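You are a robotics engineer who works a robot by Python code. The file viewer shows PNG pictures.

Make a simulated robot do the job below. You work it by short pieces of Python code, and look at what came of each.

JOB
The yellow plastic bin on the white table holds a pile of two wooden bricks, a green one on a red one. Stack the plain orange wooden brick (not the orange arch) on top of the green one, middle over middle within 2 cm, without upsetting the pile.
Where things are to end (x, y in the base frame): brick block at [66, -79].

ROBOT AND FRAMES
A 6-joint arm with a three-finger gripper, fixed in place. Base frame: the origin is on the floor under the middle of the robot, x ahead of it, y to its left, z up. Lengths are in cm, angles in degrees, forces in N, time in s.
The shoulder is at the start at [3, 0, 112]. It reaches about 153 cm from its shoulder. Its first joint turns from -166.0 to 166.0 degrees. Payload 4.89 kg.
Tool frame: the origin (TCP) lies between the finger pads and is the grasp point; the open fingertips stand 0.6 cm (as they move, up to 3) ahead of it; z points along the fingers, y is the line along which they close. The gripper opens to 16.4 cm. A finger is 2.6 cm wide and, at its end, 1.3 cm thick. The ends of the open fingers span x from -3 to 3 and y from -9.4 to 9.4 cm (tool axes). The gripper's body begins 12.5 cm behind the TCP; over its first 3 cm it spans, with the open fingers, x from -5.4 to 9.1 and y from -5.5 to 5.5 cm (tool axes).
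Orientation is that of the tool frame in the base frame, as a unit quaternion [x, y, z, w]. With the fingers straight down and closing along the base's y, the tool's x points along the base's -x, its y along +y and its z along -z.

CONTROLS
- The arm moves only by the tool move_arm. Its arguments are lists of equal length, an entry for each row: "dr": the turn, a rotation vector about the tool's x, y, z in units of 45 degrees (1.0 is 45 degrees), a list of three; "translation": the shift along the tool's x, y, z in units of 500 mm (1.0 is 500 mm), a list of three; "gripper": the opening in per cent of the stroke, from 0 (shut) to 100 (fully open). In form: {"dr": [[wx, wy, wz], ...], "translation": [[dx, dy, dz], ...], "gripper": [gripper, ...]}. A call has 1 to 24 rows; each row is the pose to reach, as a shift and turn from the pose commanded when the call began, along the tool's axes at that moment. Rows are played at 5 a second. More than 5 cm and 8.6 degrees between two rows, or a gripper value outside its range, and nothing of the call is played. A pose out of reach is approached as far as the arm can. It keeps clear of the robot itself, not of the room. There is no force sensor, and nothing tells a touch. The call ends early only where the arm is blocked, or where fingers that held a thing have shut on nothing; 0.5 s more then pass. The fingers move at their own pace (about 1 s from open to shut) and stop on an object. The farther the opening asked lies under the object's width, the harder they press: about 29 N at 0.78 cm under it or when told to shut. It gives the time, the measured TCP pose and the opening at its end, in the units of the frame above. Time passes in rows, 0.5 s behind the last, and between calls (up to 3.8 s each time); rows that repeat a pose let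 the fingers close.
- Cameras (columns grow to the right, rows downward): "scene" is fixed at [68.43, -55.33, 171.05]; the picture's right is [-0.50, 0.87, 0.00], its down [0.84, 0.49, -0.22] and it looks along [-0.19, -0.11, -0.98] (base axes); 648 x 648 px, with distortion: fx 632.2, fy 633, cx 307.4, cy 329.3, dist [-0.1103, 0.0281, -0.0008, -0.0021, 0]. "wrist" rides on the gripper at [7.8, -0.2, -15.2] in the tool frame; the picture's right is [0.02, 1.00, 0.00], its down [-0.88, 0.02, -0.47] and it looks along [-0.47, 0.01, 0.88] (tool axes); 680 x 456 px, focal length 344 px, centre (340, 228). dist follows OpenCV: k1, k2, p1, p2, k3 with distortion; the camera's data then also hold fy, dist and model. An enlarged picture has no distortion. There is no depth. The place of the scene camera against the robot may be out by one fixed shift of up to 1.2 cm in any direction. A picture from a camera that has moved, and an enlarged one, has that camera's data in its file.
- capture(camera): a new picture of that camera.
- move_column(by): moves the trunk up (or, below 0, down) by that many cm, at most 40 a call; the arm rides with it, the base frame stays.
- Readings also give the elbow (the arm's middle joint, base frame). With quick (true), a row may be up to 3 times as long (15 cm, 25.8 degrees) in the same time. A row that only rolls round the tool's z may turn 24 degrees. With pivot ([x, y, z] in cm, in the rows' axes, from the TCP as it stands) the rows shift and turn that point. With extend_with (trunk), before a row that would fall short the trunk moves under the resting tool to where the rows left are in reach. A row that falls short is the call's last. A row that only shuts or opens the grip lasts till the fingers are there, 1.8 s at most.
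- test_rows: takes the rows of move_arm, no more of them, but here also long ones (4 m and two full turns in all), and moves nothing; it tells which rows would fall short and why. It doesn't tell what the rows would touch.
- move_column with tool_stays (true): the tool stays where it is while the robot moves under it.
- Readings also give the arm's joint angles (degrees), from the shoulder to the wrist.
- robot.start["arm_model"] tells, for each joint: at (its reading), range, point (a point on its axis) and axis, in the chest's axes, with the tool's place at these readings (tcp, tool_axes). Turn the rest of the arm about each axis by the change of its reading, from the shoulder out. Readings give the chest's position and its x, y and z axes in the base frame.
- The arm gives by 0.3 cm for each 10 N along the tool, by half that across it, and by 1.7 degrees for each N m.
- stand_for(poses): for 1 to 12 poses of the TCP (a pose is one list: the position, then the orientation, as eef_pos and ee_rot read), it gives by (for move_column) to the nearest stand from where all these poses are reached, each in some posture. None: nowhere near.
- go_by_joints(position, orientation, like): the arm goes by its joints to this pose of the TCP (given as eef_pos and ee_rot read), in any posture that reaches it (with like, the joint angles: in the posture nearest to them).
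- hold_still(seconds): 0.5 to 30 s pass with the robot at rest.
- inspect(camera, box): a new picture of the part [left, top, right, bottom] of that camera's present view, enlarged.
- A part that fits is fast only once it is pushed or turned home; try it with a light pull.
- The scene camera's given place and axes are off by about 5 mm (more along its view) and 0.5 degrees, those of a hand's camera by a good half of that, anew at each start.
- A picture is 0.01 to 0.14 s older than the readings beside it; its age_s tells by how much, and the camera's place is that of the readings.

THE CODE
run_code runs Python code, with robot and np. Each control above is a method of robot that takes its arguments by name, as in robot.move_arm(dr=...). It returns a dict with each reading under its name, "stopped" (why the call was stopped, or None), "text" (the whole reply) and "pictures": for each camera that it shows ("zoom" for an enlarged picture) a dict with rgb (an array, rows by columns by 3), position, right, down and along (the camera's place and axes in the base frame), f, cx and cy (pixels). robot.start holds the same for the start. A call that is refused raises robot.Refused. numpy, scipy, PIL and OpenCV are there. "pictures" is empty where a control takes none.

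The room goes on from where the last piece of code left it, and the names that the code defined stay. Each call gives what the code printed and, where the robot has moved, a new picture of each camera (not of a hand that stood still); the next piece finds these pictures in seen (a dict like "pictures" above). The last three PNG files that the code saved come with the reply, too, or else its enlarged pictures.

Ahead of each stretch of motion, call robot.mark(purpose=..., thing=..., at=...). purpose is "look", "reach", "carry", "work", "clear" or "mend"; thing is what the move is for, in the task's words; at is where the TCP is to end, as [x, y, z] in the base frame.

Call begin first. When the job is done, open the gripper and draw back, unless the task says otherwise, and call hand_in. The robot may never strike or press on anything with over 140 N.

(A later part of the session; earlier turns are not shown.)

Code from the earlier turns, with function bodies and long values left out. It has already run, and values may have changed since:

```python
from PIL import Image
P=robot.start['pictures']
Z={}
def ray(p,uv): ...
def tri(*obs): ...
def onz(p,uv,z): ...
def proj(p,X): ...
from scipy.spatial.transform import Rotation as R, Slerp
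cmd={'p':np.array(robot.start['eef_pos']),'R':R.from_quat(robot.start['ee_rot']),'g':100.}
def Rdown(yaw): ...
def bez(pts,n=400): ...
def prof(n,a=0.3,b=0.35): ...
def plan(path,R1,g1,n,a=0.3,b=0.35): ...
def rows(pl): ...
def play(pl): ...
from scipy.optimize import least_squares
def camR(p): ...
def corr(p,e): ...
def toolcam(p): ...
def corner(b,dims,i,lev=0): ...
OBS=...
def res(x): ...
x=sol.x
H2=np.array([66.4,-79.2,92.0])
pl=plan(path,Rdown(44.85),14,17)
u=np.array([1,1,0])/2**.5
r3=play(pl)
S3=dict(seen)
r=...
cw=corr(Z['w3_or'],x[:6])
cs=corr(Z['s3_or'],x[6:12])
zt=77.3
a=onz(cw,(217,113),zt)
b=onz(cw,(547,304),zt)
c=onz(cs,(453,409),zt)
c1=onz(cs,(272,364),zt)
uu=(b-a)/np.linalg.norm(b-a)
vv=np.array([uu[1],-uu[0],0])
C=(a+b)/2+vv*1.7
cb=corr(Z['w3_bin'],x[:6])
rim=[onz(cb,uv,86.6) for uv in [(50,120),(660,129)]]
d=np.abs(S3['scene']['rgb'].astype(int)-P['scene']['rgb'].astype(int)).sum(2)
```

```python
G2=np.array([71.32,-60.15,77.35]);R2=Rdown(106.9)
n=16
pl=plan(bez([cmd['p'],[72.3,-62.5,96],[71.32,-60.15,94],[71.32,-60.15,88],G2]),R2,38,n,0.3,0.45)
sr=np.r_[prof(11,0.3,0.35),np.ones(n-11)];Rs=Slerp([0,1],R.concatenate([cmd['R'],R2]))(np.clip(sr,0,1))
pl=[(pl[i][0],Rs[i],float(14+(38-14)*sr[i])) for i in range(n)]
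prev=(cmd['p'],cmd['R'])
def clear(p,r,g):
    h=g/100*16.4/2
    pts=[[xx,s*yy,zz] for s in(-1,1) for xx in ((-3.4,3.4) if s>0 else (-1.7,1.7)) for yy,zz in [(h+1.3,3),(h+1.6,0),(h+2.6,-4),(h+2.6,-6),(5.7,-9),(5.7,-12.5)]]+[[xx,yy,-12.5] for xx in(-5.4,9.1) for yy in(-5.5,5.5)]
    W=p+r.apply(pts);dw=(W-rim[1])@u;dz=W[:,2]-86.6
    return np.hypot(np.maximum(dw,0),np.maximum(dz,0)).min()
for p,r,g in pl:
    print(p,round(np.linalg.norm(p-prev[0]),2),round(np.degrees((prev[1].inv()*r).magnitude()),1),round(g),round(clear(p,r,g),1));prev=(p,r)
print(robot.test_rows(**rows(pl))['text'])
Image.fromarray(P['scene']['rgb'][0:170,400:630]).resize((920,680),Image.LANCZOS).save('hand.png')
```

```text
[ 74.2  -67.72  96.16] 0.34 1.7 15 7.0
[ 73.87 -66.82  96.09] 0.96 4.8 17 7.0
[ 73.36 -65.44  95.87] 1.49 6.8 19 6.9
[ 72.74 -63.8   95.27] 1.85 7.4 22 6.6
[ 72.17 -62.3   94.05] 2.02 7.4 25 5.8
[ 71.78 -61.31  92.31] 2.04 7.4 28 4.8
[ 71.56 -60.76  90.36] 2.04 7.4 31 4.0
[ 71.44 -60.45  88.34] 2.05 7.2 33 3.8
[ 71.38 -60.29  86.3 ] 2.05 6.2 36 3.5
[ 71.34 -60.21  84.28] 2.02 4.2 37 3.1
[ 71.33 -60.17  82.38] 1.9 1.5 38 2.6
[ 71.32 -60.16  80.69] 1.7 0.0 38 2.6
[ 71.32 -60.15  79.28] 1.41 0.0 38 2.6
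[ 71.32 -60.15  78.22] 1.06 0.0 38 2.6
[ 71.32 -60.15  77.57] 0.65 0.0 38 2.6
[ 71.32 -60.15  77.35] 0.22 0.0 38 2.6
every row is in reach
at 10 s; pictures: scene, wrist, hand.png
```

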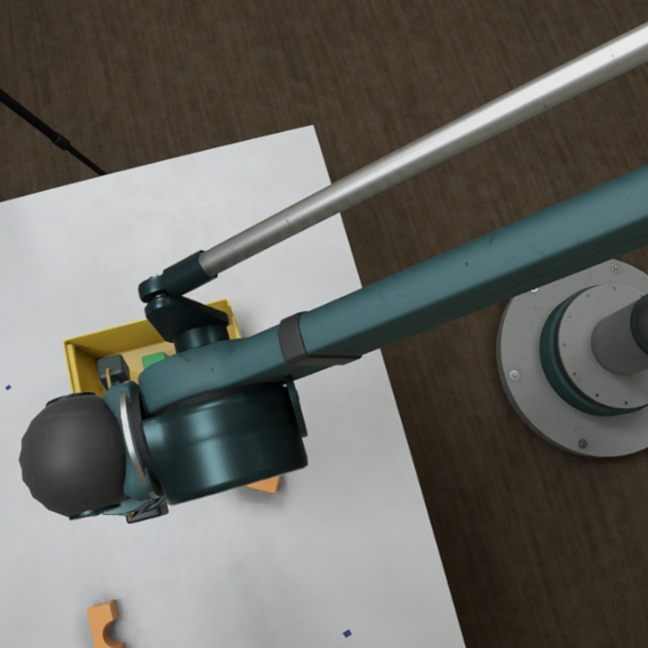

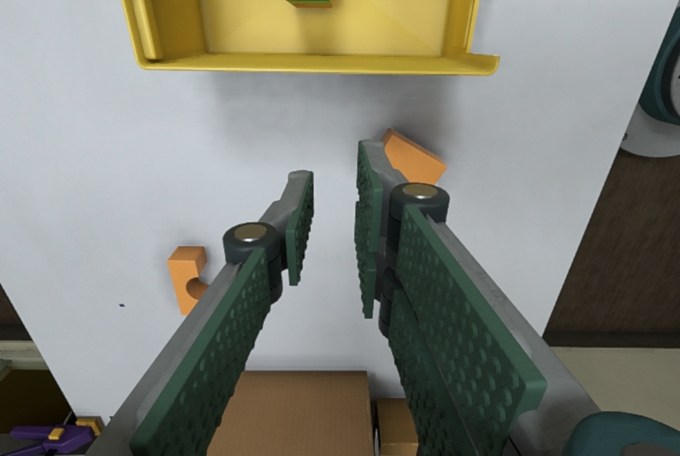

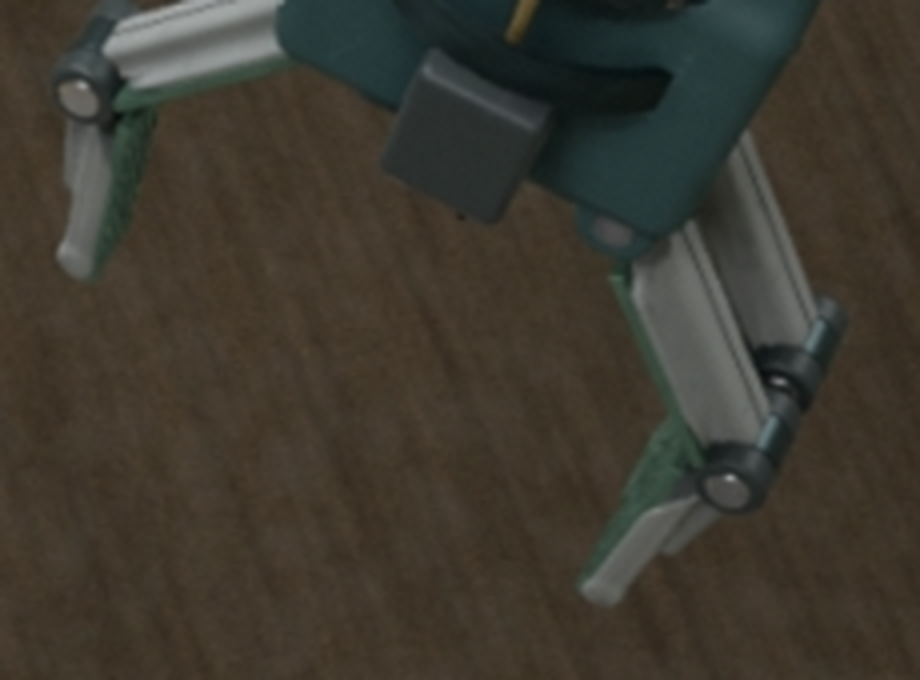

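```python
robot.mark(purpose='mend',thing='plain orange wooden brick',at=G2.tolist())
r4=play(pl)
r=robot.inspect(camera='wrist',box=[205,110,465,284]);Z['w4']=r['pictures']['zoom'];Image.fromarray(Z['w4']['rgb']).save('w4.png')
```

```text
t: 13.2
eef_pos: [71.3, -60.33, 77.32]
ee_rot: [0.802, -0.597, 0.001, -0.001]
grip_width: 6.18
joint angles: [41.4, 51.1, 0.0, 140.4, 0.0, 89.9, -148.0]
elbow: [37.63, -30.54, 149.26]
joints allow a turn about the tool's z of: [320.0, -20.0]
trunk travel left (down, up): [-16.7, 22.3]
chest position: [0.01, -0.07, 112.01]
chest axes: [[1.0, 0.0, 0.0], [0.0, 1.0, 0.0], [0.0, 0.0, 1.0]] 
stopped None
at 13 s; pictures: scene, wrist, w4.png
```

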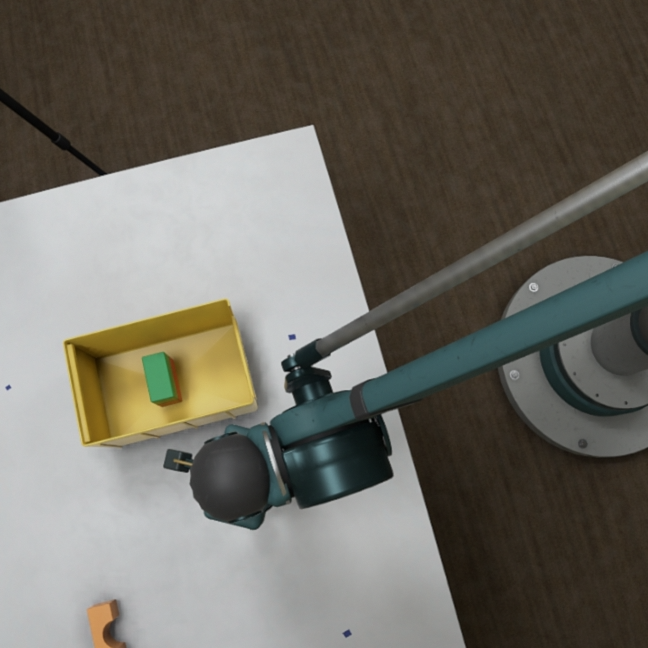

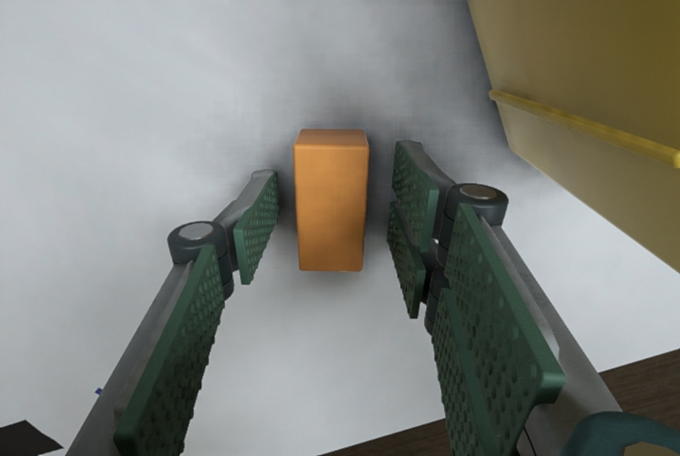

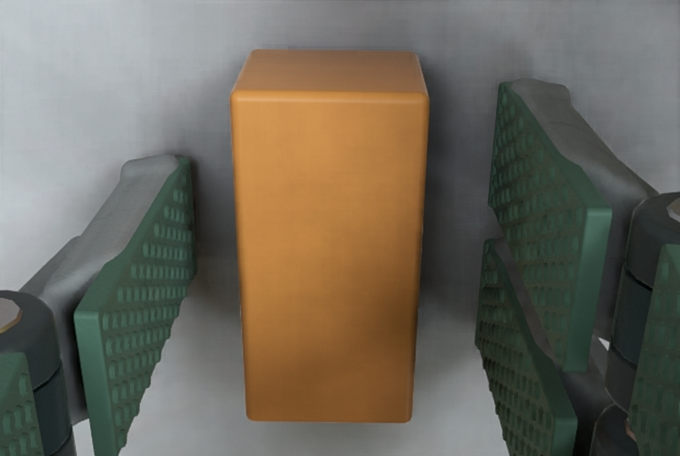

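```python
robot.mark(purpose='mend',thing='plain orange wooden brick',at=G2.tolist())
r5=play([(G2,R2,0.0)])
r=robot.inspect(camera='wrist',box=[205,110,465,284]);Z['w5']=r['pictures']['zoom'];Image.fromarray(Z['w5']['rgb']).save('w5.png')
```

```text
t: 14.6
eef_pos: [71.29, -60.33, 77.33]
ee_rot: [0.804, -0.594, 0.001, 0.0]
grip_width: 3.41
joint angles: [41.4, 51.1, 0.0, 140.4, 0.0, 89.9, -148.4]
elbow: [37.63, -30.54, 149.26]
joints allow a turn about the tool's z of: [320.0, -20.0]
trunk travel left (down, up): [-16.7, 22.3]
chest position: [0.01, -0.07, 112.01]
chest axes: [[1.0, 0.0, 0.0], [0.0, 1.0, 0.0], [0.0, 0.0, 1.0]] 
stopped None
at 15 s; pictures: scene, wrist, w5.png
```

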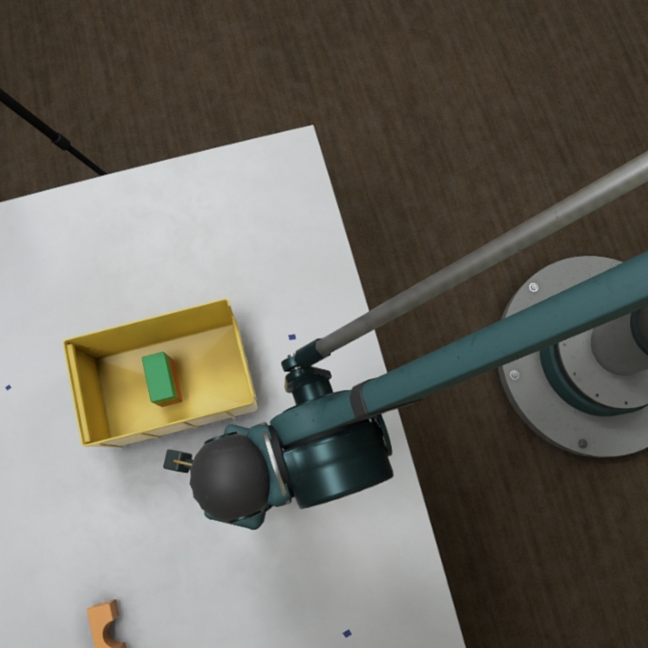

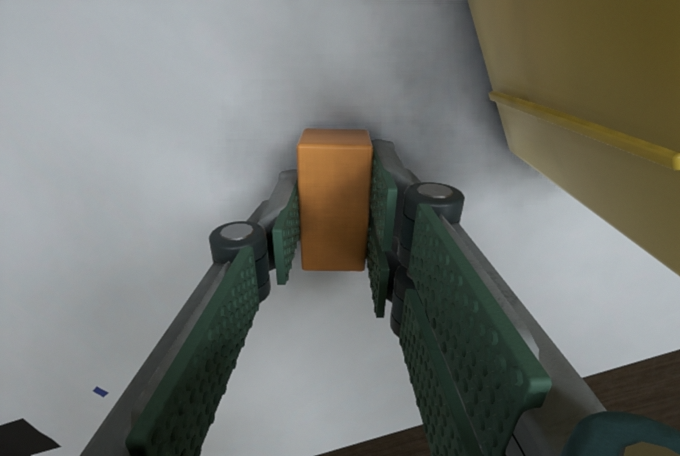

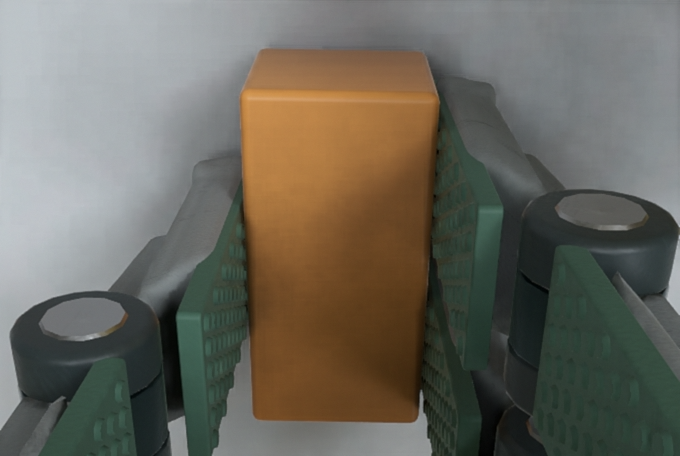

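```python
cmd['p']=np.array([71.30,-60.28,77.33])
H2=np.array([66.35,-79.15,90.5])
path=bez([cmd['p'],cmd['p']+[0,0,12],[71.3,-60.3,99],[68.5,-71,96],H2+[0,0,6],H2])
pl=plan(path,Rdown(44.85),0,20)
prev=(cmd['p'],cmd['R']);mn=99
for p,r_,g in pl:
    W=p+r_.apply([[xx,yy,3.6] for xx in np.linspace(-3.6,3.6,9) for yy in(-3,0,3)]);dw=(W-rim[1])@u;dz=W[:,2]-86.6
    cl=np.hypot(dw,np.maximum(dz,0)).min();mn=min(mn,cl)
    print(p,round(np.linalg.norm(p-prev[0]),2),round(np.degrees((prev[1].inv()*r_).magnitude()),1),round(cl,1));prev=(p,r_)
if mn>3:
    robot.mark(purpose='carry',thing='plain orange wooden brick',at=H2.tolist())
    r6=play(pl)
    r=robot.inspect(camera='wrist',box=[180,70,490,278]);Z['w6']=r['pictures']['zoom'];Image.fromarray(Z['w6']['rgb']).save('w6.png')
    r=robot.inspect(camera='wrist',box=[275,80,395,160]);Z['w6b']=r['pictures']['zoom'];Image.fromarray(Z['w6b']['rgb']).save('w6b.png')
```

```text
[ 71.3  -60.28  77.64] 0.31 0.5 4.8
[ 71.3  -60.28  78.54] 0.9 1.6 4.7
[ 71.3  -60.29  79.97] 1.43 2.5 4.7
[ 71.29 -60.33  81.83] 1.86 3.2 4.5
[ 71.26 -60.44  83.99] 2.16 3.7 4.4
[ 71.19 -60.69  86.3 ] 2.32 4.0 4.1
[ 71.07 -61.16  88.59] 2.34 4.1 3.7
[ 70.86 -61.97  90.78] 2.34 4.1 3.0
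[ 70.53 -63.22  92.73] 2.34 4.1 3.1
[ 70.08 -64.96  94.23] 2.34 4.1 4.0
[ 69.54 -67.03  95.17] 2.34 4.1 5.0
[ 68.95 -69.25  95.62] 2.34 4.1 5.4
[ 68.36 -71.52  95.67] 2.34 4.1 5.5
[ 67.77 -73.75  95.38] 2.32 4.0 5.2
[ 67.23 -75.8   94.77] 2.21 3.8 4.6
[ 66.79 -77.48  93.84] 1.97 3.4 4.3
[ 66.5  -78.58  92.66] 1.64 2.9 4.2
[ 66.38 -79.04  91.52] 1.24 2.1 4.1
[ 66.35 -79.14  90.76] 0.77 1.3 4.1
[ 66.35 -79.15  90.5 ] 0.26 0.4 4.1
at 15 s; pictures: none, as the robot has not moved
```

```python
path=bez([cmd['p'],cmd['p']+[0,0,13],[71.6,-59.8,100],[68.5,-71,96.5],H2+[0,0,6],H2])
pl=plan(path,Rdown(44.85),0,20)
robot.mark(purpose='carry',thing='plain orange wooden brick',at=H2.tolist())
r6=play(pl)
r=robot.inspect(camera='wrist',box=[180,70,490,278]);Z['w6']=r['pictures']['zoom'];Image.fromarray(Z['w6']['rgb']).save('w6.png')
r=robot.inspect(camera='wrist',box=[275,80,395,160]);Z['w6b']=r['pictures']['zoom'];Image.fromarray(Z['w6b']['rgb']).save('w6b.png')
```

```text
t: 18.9
eef_pos: [66.26, -79.11, 90.53]
ee_rot: [-0.383, 0.924, 0.001, 0.0]
grip_width: 3.41
joint angles: [51.3, 50.1, 0.0, 123.0, 0.0, 90.1, -96.2]
elbow: [31.27, -35.44, 150.05]
joints allow a turn about the tool's z of: [260.0, -70.0]
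trunk travel left (down, up): [-16.7, 22.3]
chest position: [0.01, -0.08, 112.01]
chest axes: [[1.0, -0.0001, 0.0], [0.0001, 1.0, 0.0], [0.0, 0.0, 1.0]] 
stopped None
at 19 s; pictures: scene, wrist, w6.png, w6b.png
```

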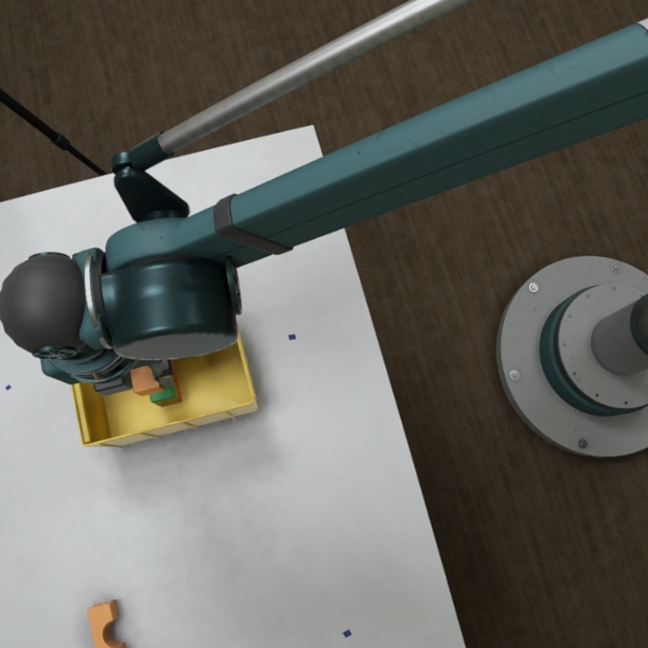

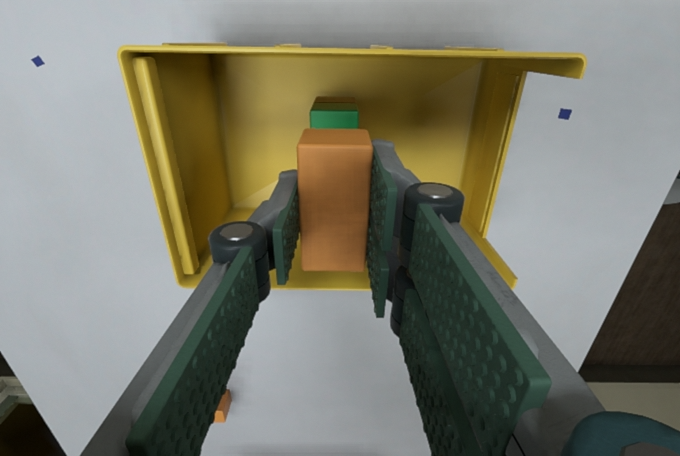

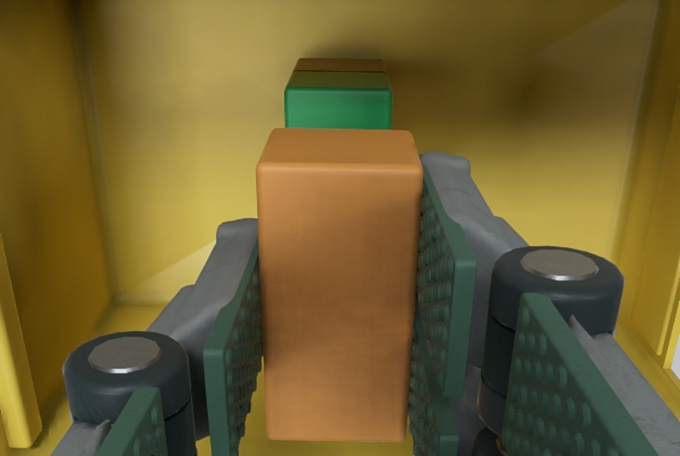

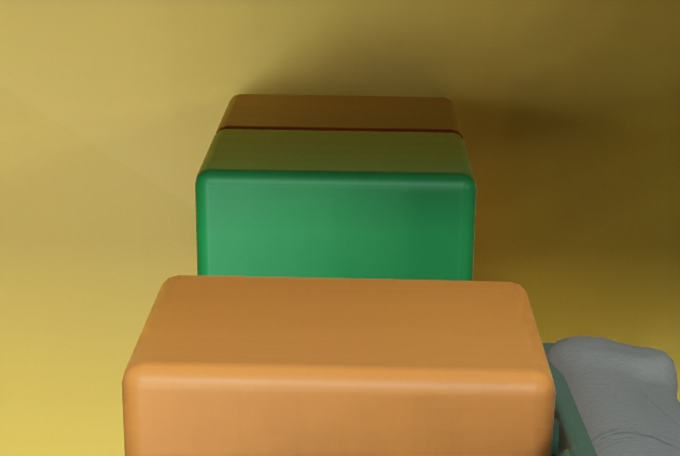

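```python
p6=np.array(r6['eef_pos']);R6=R.from_quat(r6['ee_rot'])
ca=corr(Z['w6'],x[:6]);cb=corr(Z['w6b'],x[:6])
oo=[(cb,0,0,(122,363)),(cb,1,0,(556,371)),(cb,0,1,(166,274)),(cb,1,1,(524,281)),(ca,2,0,(404,443)),(ca,3,0,(266,440))]
gg=[(cb,0,0,(195,169)),(cb,1,0,(477,174)),(cb,0,1,(217,127)),(cb,1,1,(463,132)),(cb,0,2,(233,93)),(cb,1,2,(452,97))]
g0=[(corr(Z[n],x[6:12] if n[0]=='s' else x[:6]),i,l,uv) for n,w,i,l,uv in OBS if w=='g']
def fit(ob,dims,b0):
    s=least_squares(lambda b:np.concatenate([(proj(c,corner(b,dims,i,l))-uv)/c['f']*((b[:3]-c['position'])@c['along']) for c,i,l,uv in ob]),b0);return s.x,np.abs(s.fun).max()
for dims in [np.array([6.72,3.36,3.36]),np.array([6.8,3.4,3.4]),np.array([6.9,3.45,3.45])]:
    o,eo=fit(oo,dims,np.r_[p6,45]);g,eg=fit(gg,dims,x[16:20]);g2,eg2=fit(gg+g0,dims,x[16:20])
    print(dims,'or',o,round(eo,2),'gr',g,round(eg,2),'gr all',g2,round(eg2,2),'move',g-o+[0,0,dims[2],0],g2-o+[0,0,dims[2],0])
```

```text
[6.72 3.36 3.36] or [ 66.26 -79.15  90.58  44.59] 0.04 gr [ 66.44 -79.17  81.02  44.93] 0.02 gr all [ 66.4  -79.2   81.11  44.85] 0.1 move [ 0.18 -0.02 -6.2   0.34] [ 0.14 -0.05 -6.11  0.26]
[6.8 3.4 3.4] or [ 66.32 -79.09  90.4   44.59] 0.04 gr [ 66.51 -79.11  80.73  44.93] 0.03 gr all [ 66.41 -79.2   81.13  44.76] 0.14 move [ 0.18 -0.02 -6.27  0.34] [ 0.09 -0.11 -5.87  0.17]
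[6.9  3.45 3.45] or [ 66.4  -79.01  90.18  44.59] 0.04 gr [ 66.59 -79.03  80.36  44.93] 0.03 gr all [ 66.43 -79.2   81.14  44.64] 0.21 move [ 0.19 -0.02 -6.36  0.34] [ 0.02 -0.18 -5.58  0.05]
at 19 s; pictures: none, as the robot has not moved
```

```python
PL=cmd['p']+np.array([0.14,-0.04,-6.18])
pl=plan(bez([cmd['p'],[PL[0],PL[1],88],PL]),Rdown(45.05),0,9,0.25,0.65)
robot.mark(purpose='carry',thing='plain orange wooden brick',at=PL.tolist())
r7=play(pl)
r=robot.inspect(camera='wrist',box=[275,90,395,170]);Z['w7']=r['pictures']['zoom'];Image.fromarray(Z['w7']['rgb']).save('w7.png')
r=robot.inspect(camera='scene',box=[110,325,218,433]);Z['s7']=r['pictures']['zoom'];Image.fromarray(Z['s7']['rgb']).save('s7.png')
```

```text
t: 21.0
eef_pos: [66.48, -79.13, 84.46]
ee_rot: [-0.383, 0.924, 0.001, 0.0]
grip_width: 3.41
joint angles: [51.2, 53.7, 0.0, 127.0, 0.0, 90.1, -96.1]
elbow: [32.81, -37.21, 147.0]
joints allow a turn about the tool's z of: [260.0, -70.0]
trunk travel left (down, up): [-16.7, 22.3]
chest position: [-0.01, -0.05, 112.02]
chest axes: [[1.0, 0.0, 0.0002], [0.0, 1.0, -0.0002], [-0.0002, 0.0002, 1.0]] 
stopped None
at 21 s; pictures: scene, wrist, w7.png, s7.png
```

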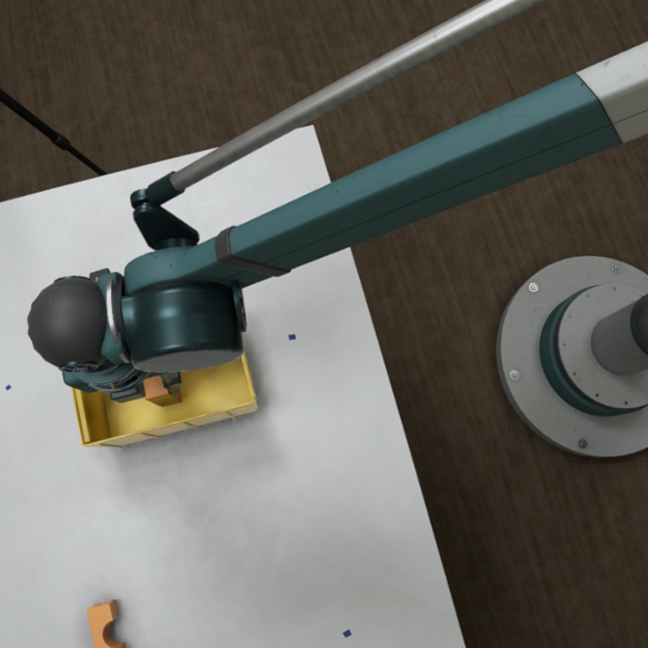

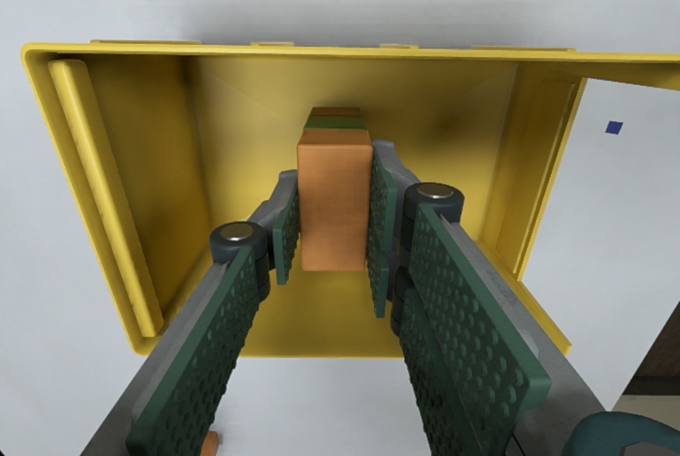

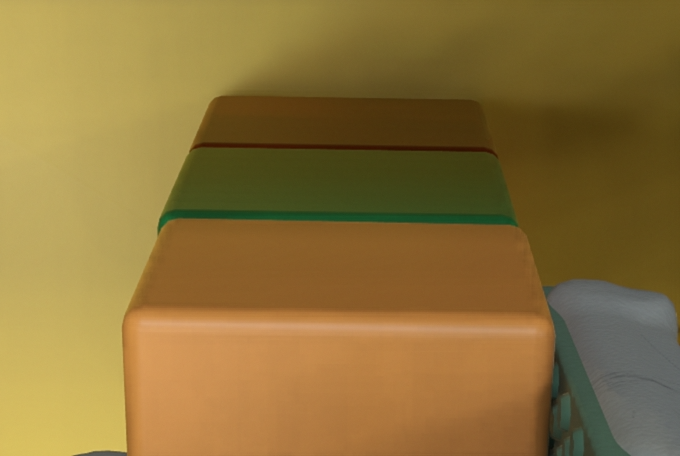

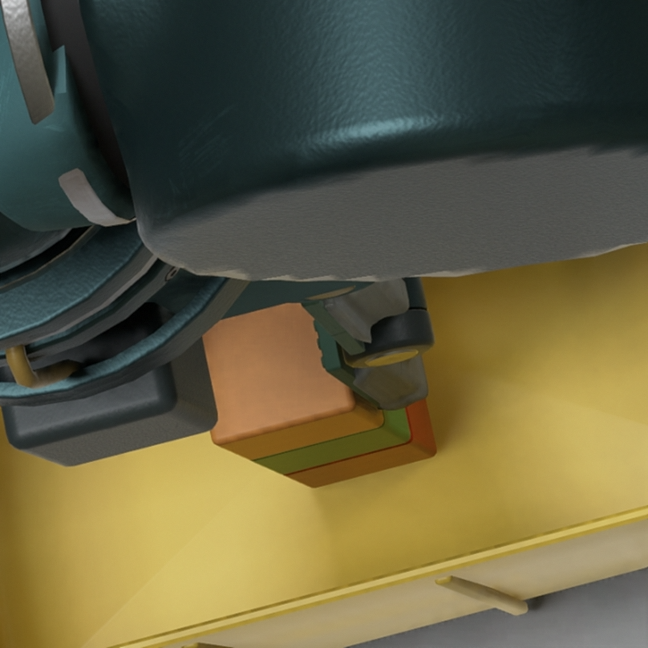

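```python
E=np.array([59.5,-77.5,102.0])
robot.mark(purpose='clear',thing='plain orange wooden brick',at=E.tolist())
p0=cmd['p'].copy();R0=cmd['R']
pl=plan(bez([p0,p0+[0,0,9],p0+[0,0,15],E]),R0,46,10,0.45,0.35)
pl=[(p0,R0,46.0)]+[(p,r_,46.0) for p,r_,g in pl]
r8=play(pl)
r=robot.inspect(camera='scene',box=[110,325,218,433]);Z['s8']=r['pictures']['zoom'];Image.fromarray(Z['s8']['rgb']).save('s8.png')
r=robot.inspect(camera='wrist',box=[185,95,381,227]);Z['w8']=r['pictures']['zoom'];Image.fromarray(Z['w8']['rgb']).save('w8.png')
```

```text
t: 24.3
eef_pos: [59.65, -77.48, 101.95]
ee_rot: [-0.382, 0.924, -0.001, 0.001]
grip_width: 7.54
joint angles: [53.8, 39.4, 0.0, 118.4, 0.0, 89.8, -98.7]
elbow: [25.24, -30.4, 157.76]
joints allow a turn about the tool's z of: [270.0, -70.0]
trunk travel left (down, up): [-16.7, 22.3]
chest position: [0.01, -0.08, 112.01]
chest axes: [[1.0, -0.0001, 0.0], [0.0001, 1.0, 0.0001], [0.0, -0.0001, 1.0]] 
stopped None
at 24 s; pictures: scene, wrist, s8.png, w8.png
```

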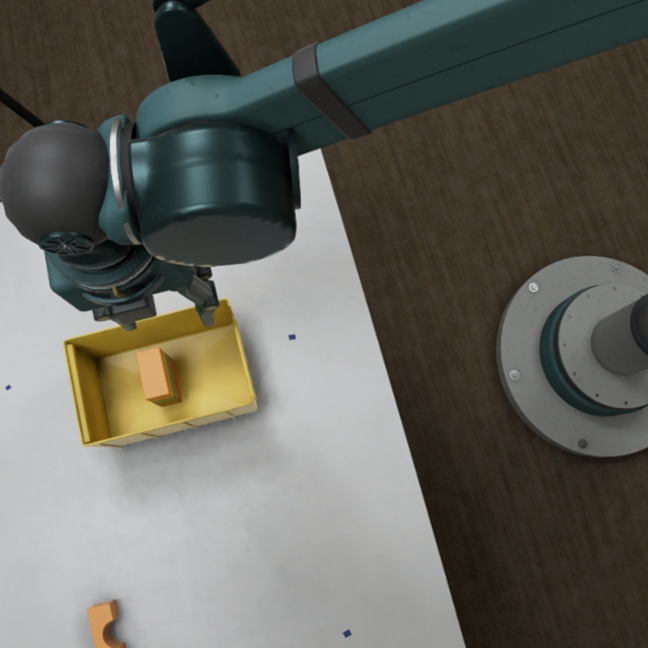

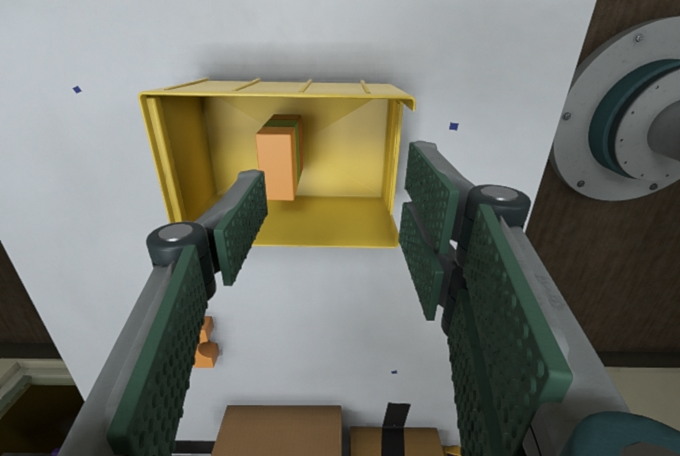

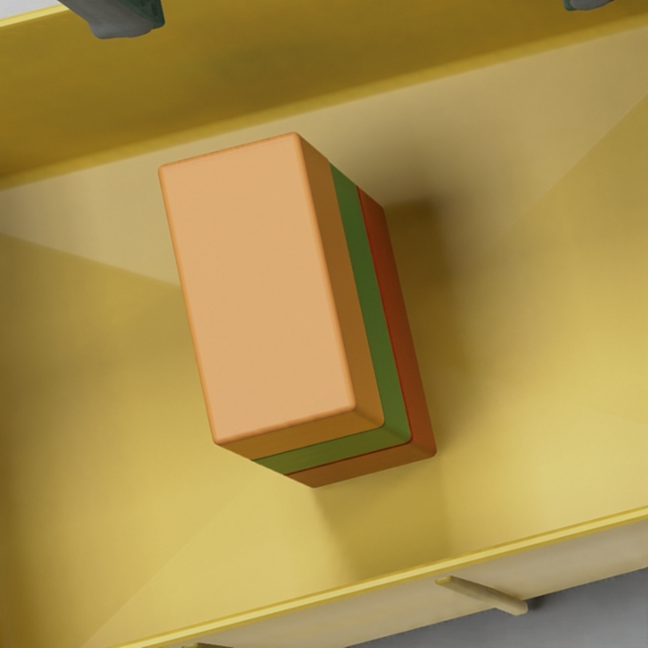

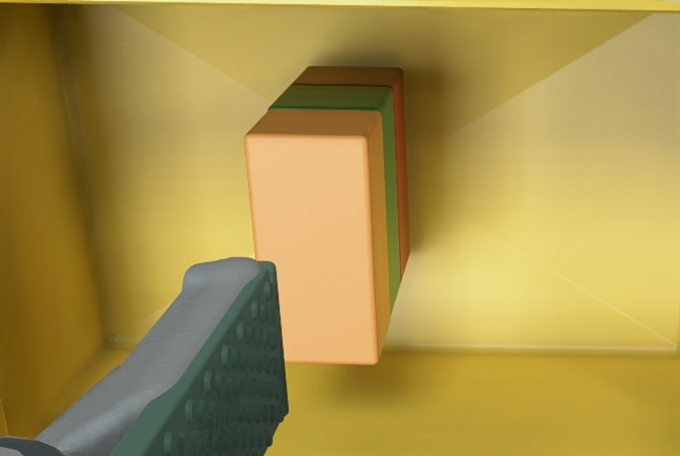

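```python
cs=corr(Z['s8'],x[6:12]);cw=corr(Z['w8'],x[:6])
ob=[(cs,i,0,uv) for i,uv in enumerate([(158,166),(298,131),(356,409),(214,445)])]+[(cw,0,0,(244,134)),(cw,1,0,(365,136)),(cw,2,0,(378,365))]
o,e=fit(ob,x[20:23],x[16:20]);print(o,e,'against green',o-x[16:20])
```

```text
[ 66.35 -79.14  84.59  44.62] 0.06481780230201713 against green [-0.03  0.07  3.5  -0.21]
at 24 s; pictures: none, as the robot has not moved
```

Request:
hand_in()

```text
Handed in.
```

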